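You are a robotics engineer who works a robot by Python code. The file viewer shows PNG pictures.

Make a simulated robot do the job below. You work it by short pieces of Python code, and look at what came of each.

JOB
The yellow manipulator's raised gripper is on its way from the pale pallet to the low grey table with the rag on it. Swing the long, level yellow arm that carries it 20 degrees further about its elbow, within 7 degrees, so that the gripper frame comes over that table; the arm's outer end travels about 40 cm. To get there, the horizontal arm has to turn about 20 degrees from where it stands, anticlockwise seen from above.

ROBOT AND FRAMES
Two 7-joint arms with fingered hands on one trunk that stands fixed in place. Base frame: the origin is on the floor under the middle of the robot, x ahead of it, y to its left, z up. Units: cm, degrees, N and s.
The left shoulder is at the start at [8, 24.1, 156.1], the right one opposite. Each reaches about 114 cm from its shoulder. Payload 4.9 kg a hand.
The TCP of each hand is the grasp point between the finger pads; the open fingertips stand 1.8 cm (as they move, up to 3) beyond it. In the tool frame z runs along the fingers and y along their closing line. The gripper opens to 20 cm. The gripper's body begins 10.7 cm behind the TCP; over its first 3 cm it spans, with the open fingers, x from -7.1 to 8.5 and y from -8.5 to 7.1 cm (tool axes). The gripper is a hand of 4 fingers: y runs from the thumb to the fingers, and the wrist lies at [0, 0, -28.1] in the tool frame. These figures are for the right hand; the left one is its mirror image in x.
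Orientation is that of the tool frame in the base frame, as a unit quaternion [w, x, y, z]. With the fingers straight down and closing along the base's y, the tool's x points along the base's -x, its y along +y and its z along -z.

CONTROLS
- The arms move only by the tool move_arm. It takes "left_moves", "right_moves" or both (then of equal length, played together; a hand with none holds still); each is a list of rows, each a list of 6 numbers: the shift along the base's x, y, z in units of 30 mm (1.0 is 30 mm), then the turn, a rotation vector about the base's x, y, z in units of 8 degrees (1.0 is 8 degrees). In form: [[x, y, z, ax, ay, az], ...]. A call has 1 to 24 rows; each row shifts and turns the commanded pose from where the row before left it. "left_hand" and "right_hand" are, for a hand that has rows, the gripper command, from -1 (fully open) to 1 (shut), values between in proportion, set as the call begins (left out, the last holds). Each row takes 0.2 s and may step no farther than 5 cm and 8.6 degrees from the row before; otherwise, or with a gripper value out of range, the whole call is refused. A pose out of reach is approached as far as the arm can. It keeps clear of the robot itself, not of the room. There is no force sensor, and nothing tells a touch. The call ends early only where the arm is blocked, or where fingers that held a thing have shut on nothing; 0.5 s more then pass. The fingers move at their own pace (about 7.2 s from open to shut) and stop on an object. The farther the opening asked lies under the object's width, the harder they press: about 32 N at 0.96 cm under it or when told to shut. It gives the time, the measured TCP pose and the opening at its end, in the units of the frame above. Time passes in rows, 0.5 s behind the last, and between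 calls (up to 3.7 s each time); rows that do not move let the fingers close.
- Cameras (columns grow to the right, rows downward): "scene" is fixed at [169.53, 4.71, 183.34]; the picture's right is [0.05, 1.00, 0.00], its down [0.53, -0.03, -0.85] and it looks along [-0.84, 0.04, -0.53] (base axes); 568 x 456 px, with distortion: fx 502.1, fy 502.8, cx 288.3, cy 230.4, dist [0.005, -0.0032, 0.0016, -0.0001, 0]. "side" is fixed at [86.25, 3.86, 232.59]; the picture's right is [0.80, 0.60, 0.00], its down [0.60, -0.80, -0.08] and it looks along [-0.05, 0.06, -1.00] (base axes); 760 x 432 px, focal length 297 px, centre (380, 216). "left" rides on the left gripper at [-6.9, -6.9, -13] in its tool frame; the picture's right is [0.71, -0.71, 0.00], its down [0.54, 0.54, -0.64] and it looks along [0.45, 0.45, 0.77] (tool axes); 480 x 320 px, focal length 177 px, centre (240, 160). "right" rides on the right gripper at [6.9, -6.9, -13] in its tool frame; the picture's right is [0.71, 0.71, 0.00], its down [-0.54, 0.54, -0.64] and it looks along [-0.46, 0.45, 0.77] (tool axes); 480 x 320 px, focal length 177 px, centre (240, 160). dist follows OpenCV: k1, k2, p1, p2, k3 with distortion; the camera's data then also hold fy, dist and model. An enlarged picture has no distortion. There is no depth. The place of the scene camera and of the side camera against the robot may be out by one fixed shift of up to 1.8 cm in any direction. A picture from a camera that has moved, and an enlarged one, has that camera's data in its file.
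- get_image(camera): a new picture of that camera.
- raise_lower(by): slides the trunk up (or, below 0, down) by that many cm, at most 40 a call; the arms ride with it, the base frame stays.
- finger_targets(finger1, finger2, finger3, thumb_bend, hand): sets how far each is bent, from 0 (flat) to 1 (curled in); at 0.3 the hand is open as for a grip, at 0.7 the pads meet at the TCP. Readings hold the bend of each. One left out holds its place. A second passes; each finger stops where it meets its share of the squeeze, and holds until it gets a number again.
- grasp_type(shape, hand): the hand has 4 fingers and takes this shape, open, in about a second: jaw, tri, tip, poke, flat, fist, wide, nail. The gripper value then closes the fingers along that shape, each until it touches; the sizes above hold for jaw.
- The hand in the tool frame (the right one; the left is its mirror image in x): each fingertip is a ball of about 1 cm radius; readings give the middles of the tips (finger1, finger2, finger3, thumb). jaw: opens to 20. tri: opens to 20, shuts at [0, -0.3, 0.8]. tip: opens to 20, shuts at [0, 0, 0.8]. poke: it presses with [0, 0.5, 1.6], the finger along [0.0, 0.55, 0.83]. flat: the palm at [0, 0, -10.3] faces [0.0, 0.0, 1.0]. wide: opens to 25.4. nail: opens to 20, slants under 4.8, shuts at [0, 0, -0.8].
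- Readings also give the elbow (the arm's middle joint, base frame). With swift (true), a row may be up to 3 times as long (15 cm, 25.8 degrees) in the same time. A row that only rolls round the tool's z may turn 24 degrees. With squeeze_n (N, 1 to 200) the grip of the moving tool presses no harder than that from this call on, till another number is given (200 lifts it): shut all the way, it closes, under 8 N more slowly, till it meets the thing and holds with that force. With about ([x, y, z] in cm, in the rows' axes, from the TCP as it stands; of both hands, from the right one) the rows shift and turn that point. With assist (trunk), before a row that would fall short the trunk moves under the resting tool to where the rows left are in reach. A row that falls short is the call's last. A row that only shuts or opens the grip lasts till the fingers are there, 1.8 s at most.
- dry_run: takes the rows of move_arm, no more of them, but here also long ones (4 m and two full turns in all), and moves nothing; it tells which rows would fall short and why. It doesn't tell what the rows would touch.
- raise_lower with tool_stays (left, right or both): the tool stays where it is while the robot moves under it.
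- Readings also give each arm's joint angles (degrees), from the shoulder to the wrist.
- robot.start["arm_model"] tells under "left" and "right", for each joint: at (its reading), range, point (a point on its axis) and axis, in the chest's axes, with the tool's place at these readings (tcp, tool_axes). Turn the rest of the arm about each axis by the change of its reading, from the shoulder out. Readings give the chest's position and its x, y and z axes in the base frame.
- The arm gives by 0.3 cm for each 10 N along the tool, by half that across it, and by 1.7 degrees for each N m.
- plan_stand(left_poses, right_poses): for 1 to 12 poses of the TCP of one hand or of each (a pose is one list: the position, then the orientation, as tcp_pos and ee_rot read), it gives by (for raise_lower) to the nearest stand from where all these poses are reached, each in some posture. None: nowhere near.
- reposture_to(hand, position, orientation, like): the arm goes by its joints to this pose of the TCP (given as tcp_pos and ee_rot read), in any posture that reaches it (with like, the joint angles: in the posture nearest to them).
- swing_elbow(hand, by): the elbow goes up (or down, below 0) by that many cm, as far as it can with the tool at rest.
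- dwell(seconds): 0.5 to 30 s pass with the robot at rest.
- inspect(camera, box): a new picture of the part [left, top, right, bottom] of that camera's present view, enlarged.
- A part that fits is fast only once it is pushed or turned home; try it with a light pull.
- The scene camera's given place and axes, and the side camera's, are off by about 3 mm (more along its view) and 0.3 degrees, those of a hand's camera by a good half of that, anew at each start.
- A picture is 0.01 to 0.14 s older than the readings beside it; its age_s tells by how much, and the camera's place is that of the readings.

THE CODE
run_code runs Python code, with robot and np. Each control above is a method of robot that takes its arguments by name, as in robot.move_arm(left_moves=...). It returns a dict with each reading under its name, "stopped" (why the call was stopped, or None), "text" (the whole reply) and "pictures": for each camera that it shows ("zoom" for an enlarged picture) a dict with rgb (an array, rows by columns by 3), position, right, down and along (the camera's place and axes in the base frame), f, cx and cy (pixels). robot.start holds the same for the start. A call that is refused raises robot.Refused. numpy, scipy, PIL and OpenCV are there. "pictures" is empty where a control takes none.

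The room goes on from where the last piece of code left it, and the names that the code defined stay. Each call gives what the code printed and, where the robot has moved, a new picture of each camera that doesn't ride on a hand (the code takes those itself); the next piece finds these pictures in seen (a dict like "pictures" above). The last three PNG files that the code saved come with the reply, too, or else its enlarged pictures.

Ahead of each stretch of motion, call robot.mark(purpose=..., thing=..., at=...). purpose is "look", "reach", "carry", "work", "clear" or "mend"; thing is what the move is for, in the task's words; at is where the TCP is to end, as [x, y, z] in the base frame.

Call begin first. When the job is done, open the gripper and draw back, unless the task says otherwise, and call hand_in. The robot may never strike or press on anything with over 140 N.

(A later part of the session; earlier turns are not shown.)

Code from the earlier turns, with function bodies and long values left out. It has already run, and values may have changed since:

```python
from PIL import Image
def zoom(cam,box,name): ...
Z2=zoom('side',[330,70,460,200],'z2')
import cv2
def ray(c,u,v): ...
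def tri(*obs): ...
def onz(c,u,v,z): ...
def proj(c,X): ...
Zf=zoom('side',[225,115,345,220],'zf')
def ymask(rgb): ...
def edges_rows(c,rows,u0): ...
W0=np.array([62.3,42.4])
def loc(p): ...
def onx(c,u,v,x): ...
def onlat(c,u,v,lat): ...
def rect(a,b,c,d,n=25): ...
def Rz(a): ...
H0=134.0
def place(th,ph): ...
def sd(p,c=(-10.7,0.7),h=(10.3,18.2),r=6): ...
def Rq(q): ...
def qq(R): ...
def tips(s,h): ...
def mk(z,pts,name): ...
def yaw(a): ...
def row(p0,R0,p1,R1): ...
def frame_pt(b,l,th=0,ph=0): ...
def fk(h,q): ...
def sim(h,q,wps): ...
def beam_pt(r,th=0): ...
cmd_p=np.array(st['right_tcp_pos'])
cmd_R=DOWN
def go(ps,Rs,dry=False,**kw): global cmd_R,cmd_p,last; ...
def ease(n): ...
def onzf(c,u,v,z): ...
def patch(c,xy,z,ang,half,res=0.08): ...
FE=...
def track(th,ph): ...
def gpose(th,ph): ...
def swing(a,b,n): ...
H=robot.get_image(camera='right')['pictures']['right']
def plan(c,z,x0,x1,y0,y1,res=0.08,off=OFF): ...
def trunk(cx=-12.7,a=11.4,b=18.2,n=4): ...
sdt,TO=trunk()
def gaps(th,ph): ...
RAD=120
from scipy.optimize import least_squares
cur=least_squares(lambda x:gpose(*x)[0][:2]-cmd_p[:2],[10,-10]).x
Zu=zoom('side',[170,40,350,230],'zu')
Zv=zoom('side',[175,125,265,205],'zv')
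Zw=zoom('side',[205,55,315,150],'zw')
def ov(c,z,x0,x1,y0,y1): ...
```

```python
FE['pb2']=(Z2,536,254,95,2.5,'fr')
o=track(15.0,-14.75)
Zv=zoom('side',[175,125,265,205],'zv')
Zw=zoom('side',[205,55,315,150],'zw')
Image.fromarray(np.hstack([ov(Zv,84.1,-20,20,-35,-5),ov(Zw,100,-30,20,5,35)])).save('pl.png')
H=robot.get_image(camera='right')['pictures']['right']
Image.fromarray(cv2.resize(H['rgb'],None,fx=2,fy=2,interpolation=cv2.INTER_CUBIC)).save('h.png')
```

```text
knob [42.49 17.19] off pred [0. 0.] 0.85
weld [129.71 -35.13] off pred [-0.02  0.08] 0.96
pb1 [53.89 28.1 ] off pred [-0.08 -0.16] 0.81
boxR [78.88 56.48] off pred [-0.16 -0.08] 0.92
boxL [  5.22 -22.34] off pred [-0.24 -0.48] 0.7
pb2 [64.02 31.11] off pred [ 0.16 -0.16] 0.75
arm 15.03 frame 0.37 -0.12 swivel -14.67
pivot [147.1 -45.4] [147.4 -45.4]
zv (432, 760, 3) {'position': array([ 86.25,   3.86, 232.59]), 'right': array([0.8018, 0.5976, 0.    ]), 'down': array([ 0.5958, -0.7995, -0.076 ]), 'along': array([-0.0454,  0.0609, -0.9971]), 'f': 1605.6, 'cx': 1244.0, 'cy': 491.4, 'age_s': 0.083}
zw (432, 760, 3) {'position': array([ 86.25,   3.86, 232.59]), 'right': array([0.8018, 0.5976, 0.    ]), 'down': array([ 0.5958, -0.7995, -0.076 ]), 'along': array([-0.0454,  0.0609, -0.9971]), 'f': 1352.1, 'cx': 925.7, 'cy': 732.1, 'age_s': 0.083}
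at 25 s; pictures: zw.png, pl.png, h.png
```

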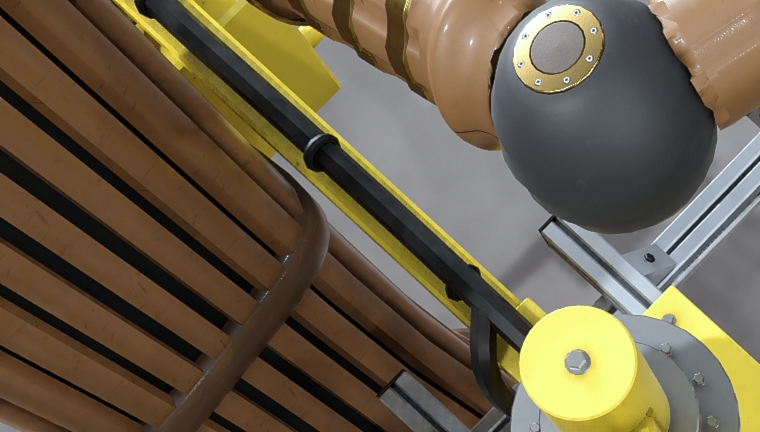

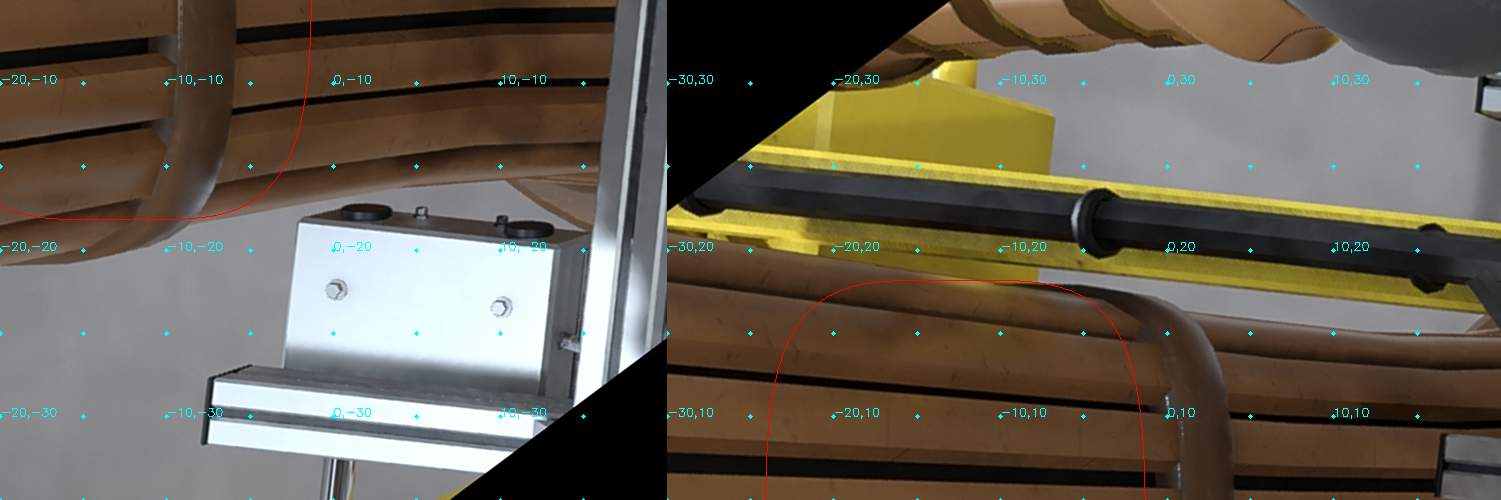

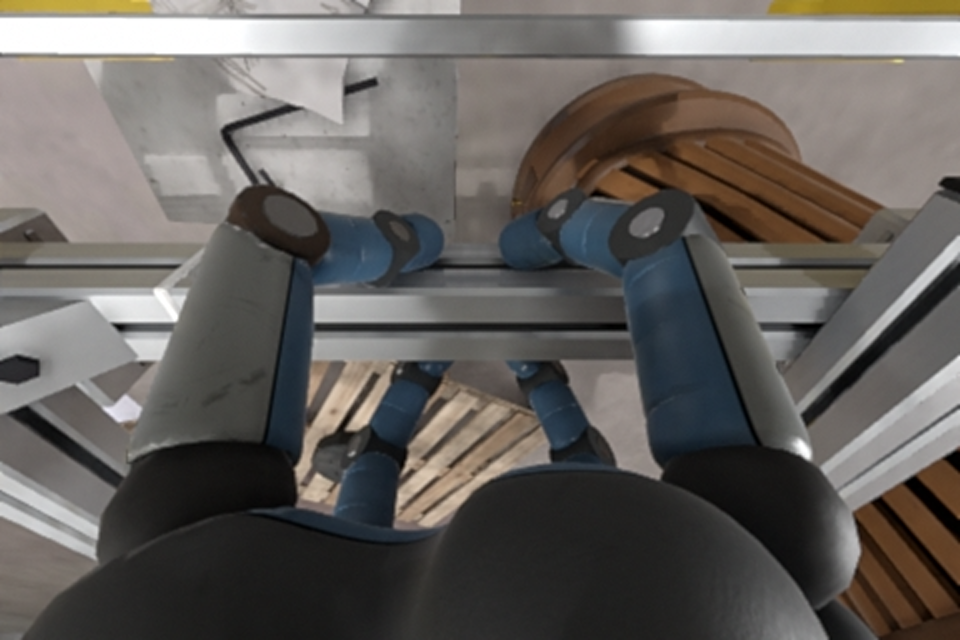

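```python
end=np.array([43,-41,113.])
robot.mark(purpose='clear',thing='long level yellow arm',at=[float(x) for x in end])
p0=cmd_p.copy();c1=p0+[0,0,20]
ps=[(1-t)**2*p0+2*t*(1-t)*c1+t*t*end for t in ease(12)]
go(ps,[cmd_R]*12,dry=True)
go([cmd_p],[cmd_R],right_hand=-0.2)
assert last['right_finger_gap']>9.5
go(ps,[cmd_R]*12,right_hand=-1)
o=track(15.0,-14.75)
Zw=zoom('side',[205,55,315,150],'zw')
_=zoom('side',[170,150,400,400],'a')
```

```text
every row is in reach
right fingertips at the last pose, as now bent (base frame): [[40.9, -43.2, 112.6], [41.7, -38.1, 112.4], [44.8, -38.4, 112.5], [45.1, -43.7, 112.4]] 3.7934439251531633
stopped None t 27.6 cmd [ 35.55 -33.41  86.  ] tcp [35.5, -33.35, 86.06] rot err [-0.   0.4  0.2] gap 11.94 
 tips [[6.93, -0.01, 0.88], [-0.08, 6.98, 0.87], [-6.93, 0.02, 0.76], [0.06, -7.0, 0.88]] elbow [22.11, -63.48, 139.38] chest [0.58, -0.17, 156.11]
stopped None t 30.4 cmd [ 43. -41. 113.] tcp [42.9, -41.01, 112.96] rot err [0.1 0.  0.1] gap 19.95 
 tips [[11.03, 0.02, 0.78], [0.06, 10.95, 0.81], [-10.88, 0.0, 0.78], [0.01, -11.03, 0.76]] elbow [19.32, -66.74, 164.2] chest [0.59, -0.21, 156.13]
knob [42.49 17.19] off pred [0. 0.] 0.85
weld [129.71 -35.13] off pred [-0.02  0.08] 0.96
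pb1 [53.81 28.1 ] off pred [-0.16 -0.16] 0.81
boxR [78.88 56.48] off pred [-0.16 -0.08] 0.91
boxL [  5.22 -22.34] off pred [-0.24 -0.48] 0.7
pb2 [64.02 31.11] off pred [ 0.16 -0.16] 0.75
arm 15.03 frame 0.37 -0.24 swivel -14.67
pivot [147.1 -45.4] [147.4 -45.4]
zw (432, 760, 3) {'position': array([ 86.25,   3.86, 232.59]), 'right': array([0.8018, 0.5976, 0.    ]), 'down': array([ 0.5958, -0.7995, -0.076 ]), 'along': array([-0.0454,  0.0609, -0.9971]), 'f': 1352.1, 'cx': 925.7, 'cy': 732.1, 'age_s': 0.099}
a (432, 760, 3) {'position': array([ 86.25,   3.86, 232.59]), 'right': array([0.8018, 0.5976, 0.    ]), 'down': array([ 0.5958, -0.7995, -0.076 ]), 'along': array([-0.0454,  0.0609, -0.9971]), 'f': 513.8, 'cx': 544.2, 'cy': 114.0, 'age_s': 0.099}
at 30 s; pictures: scene, side, zw.png, a.png
```

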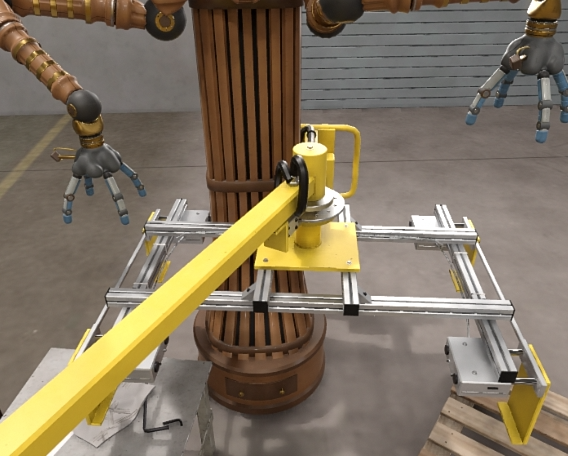

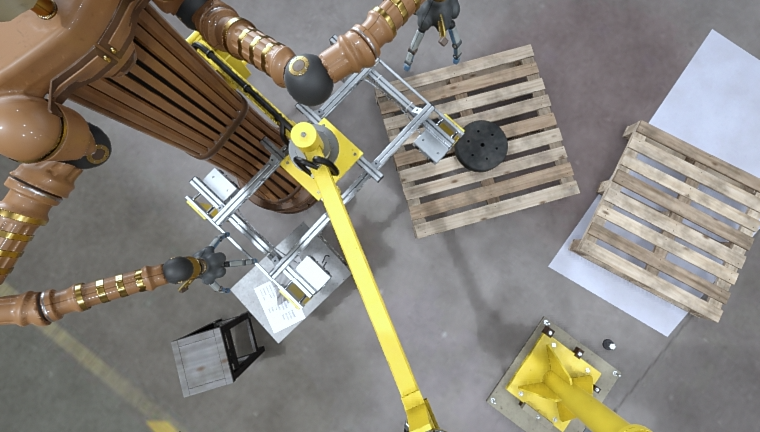

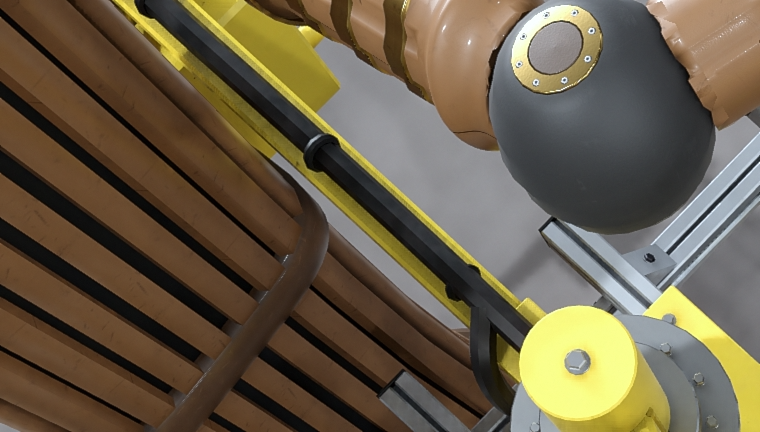

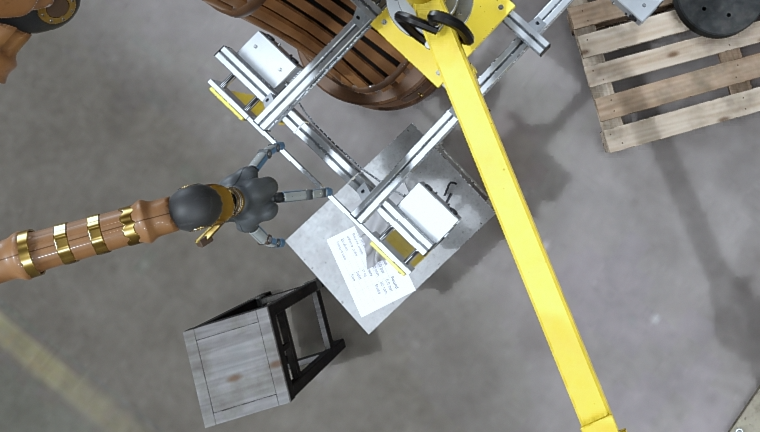

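Request:
hand_in()

```text
Handed in.
```

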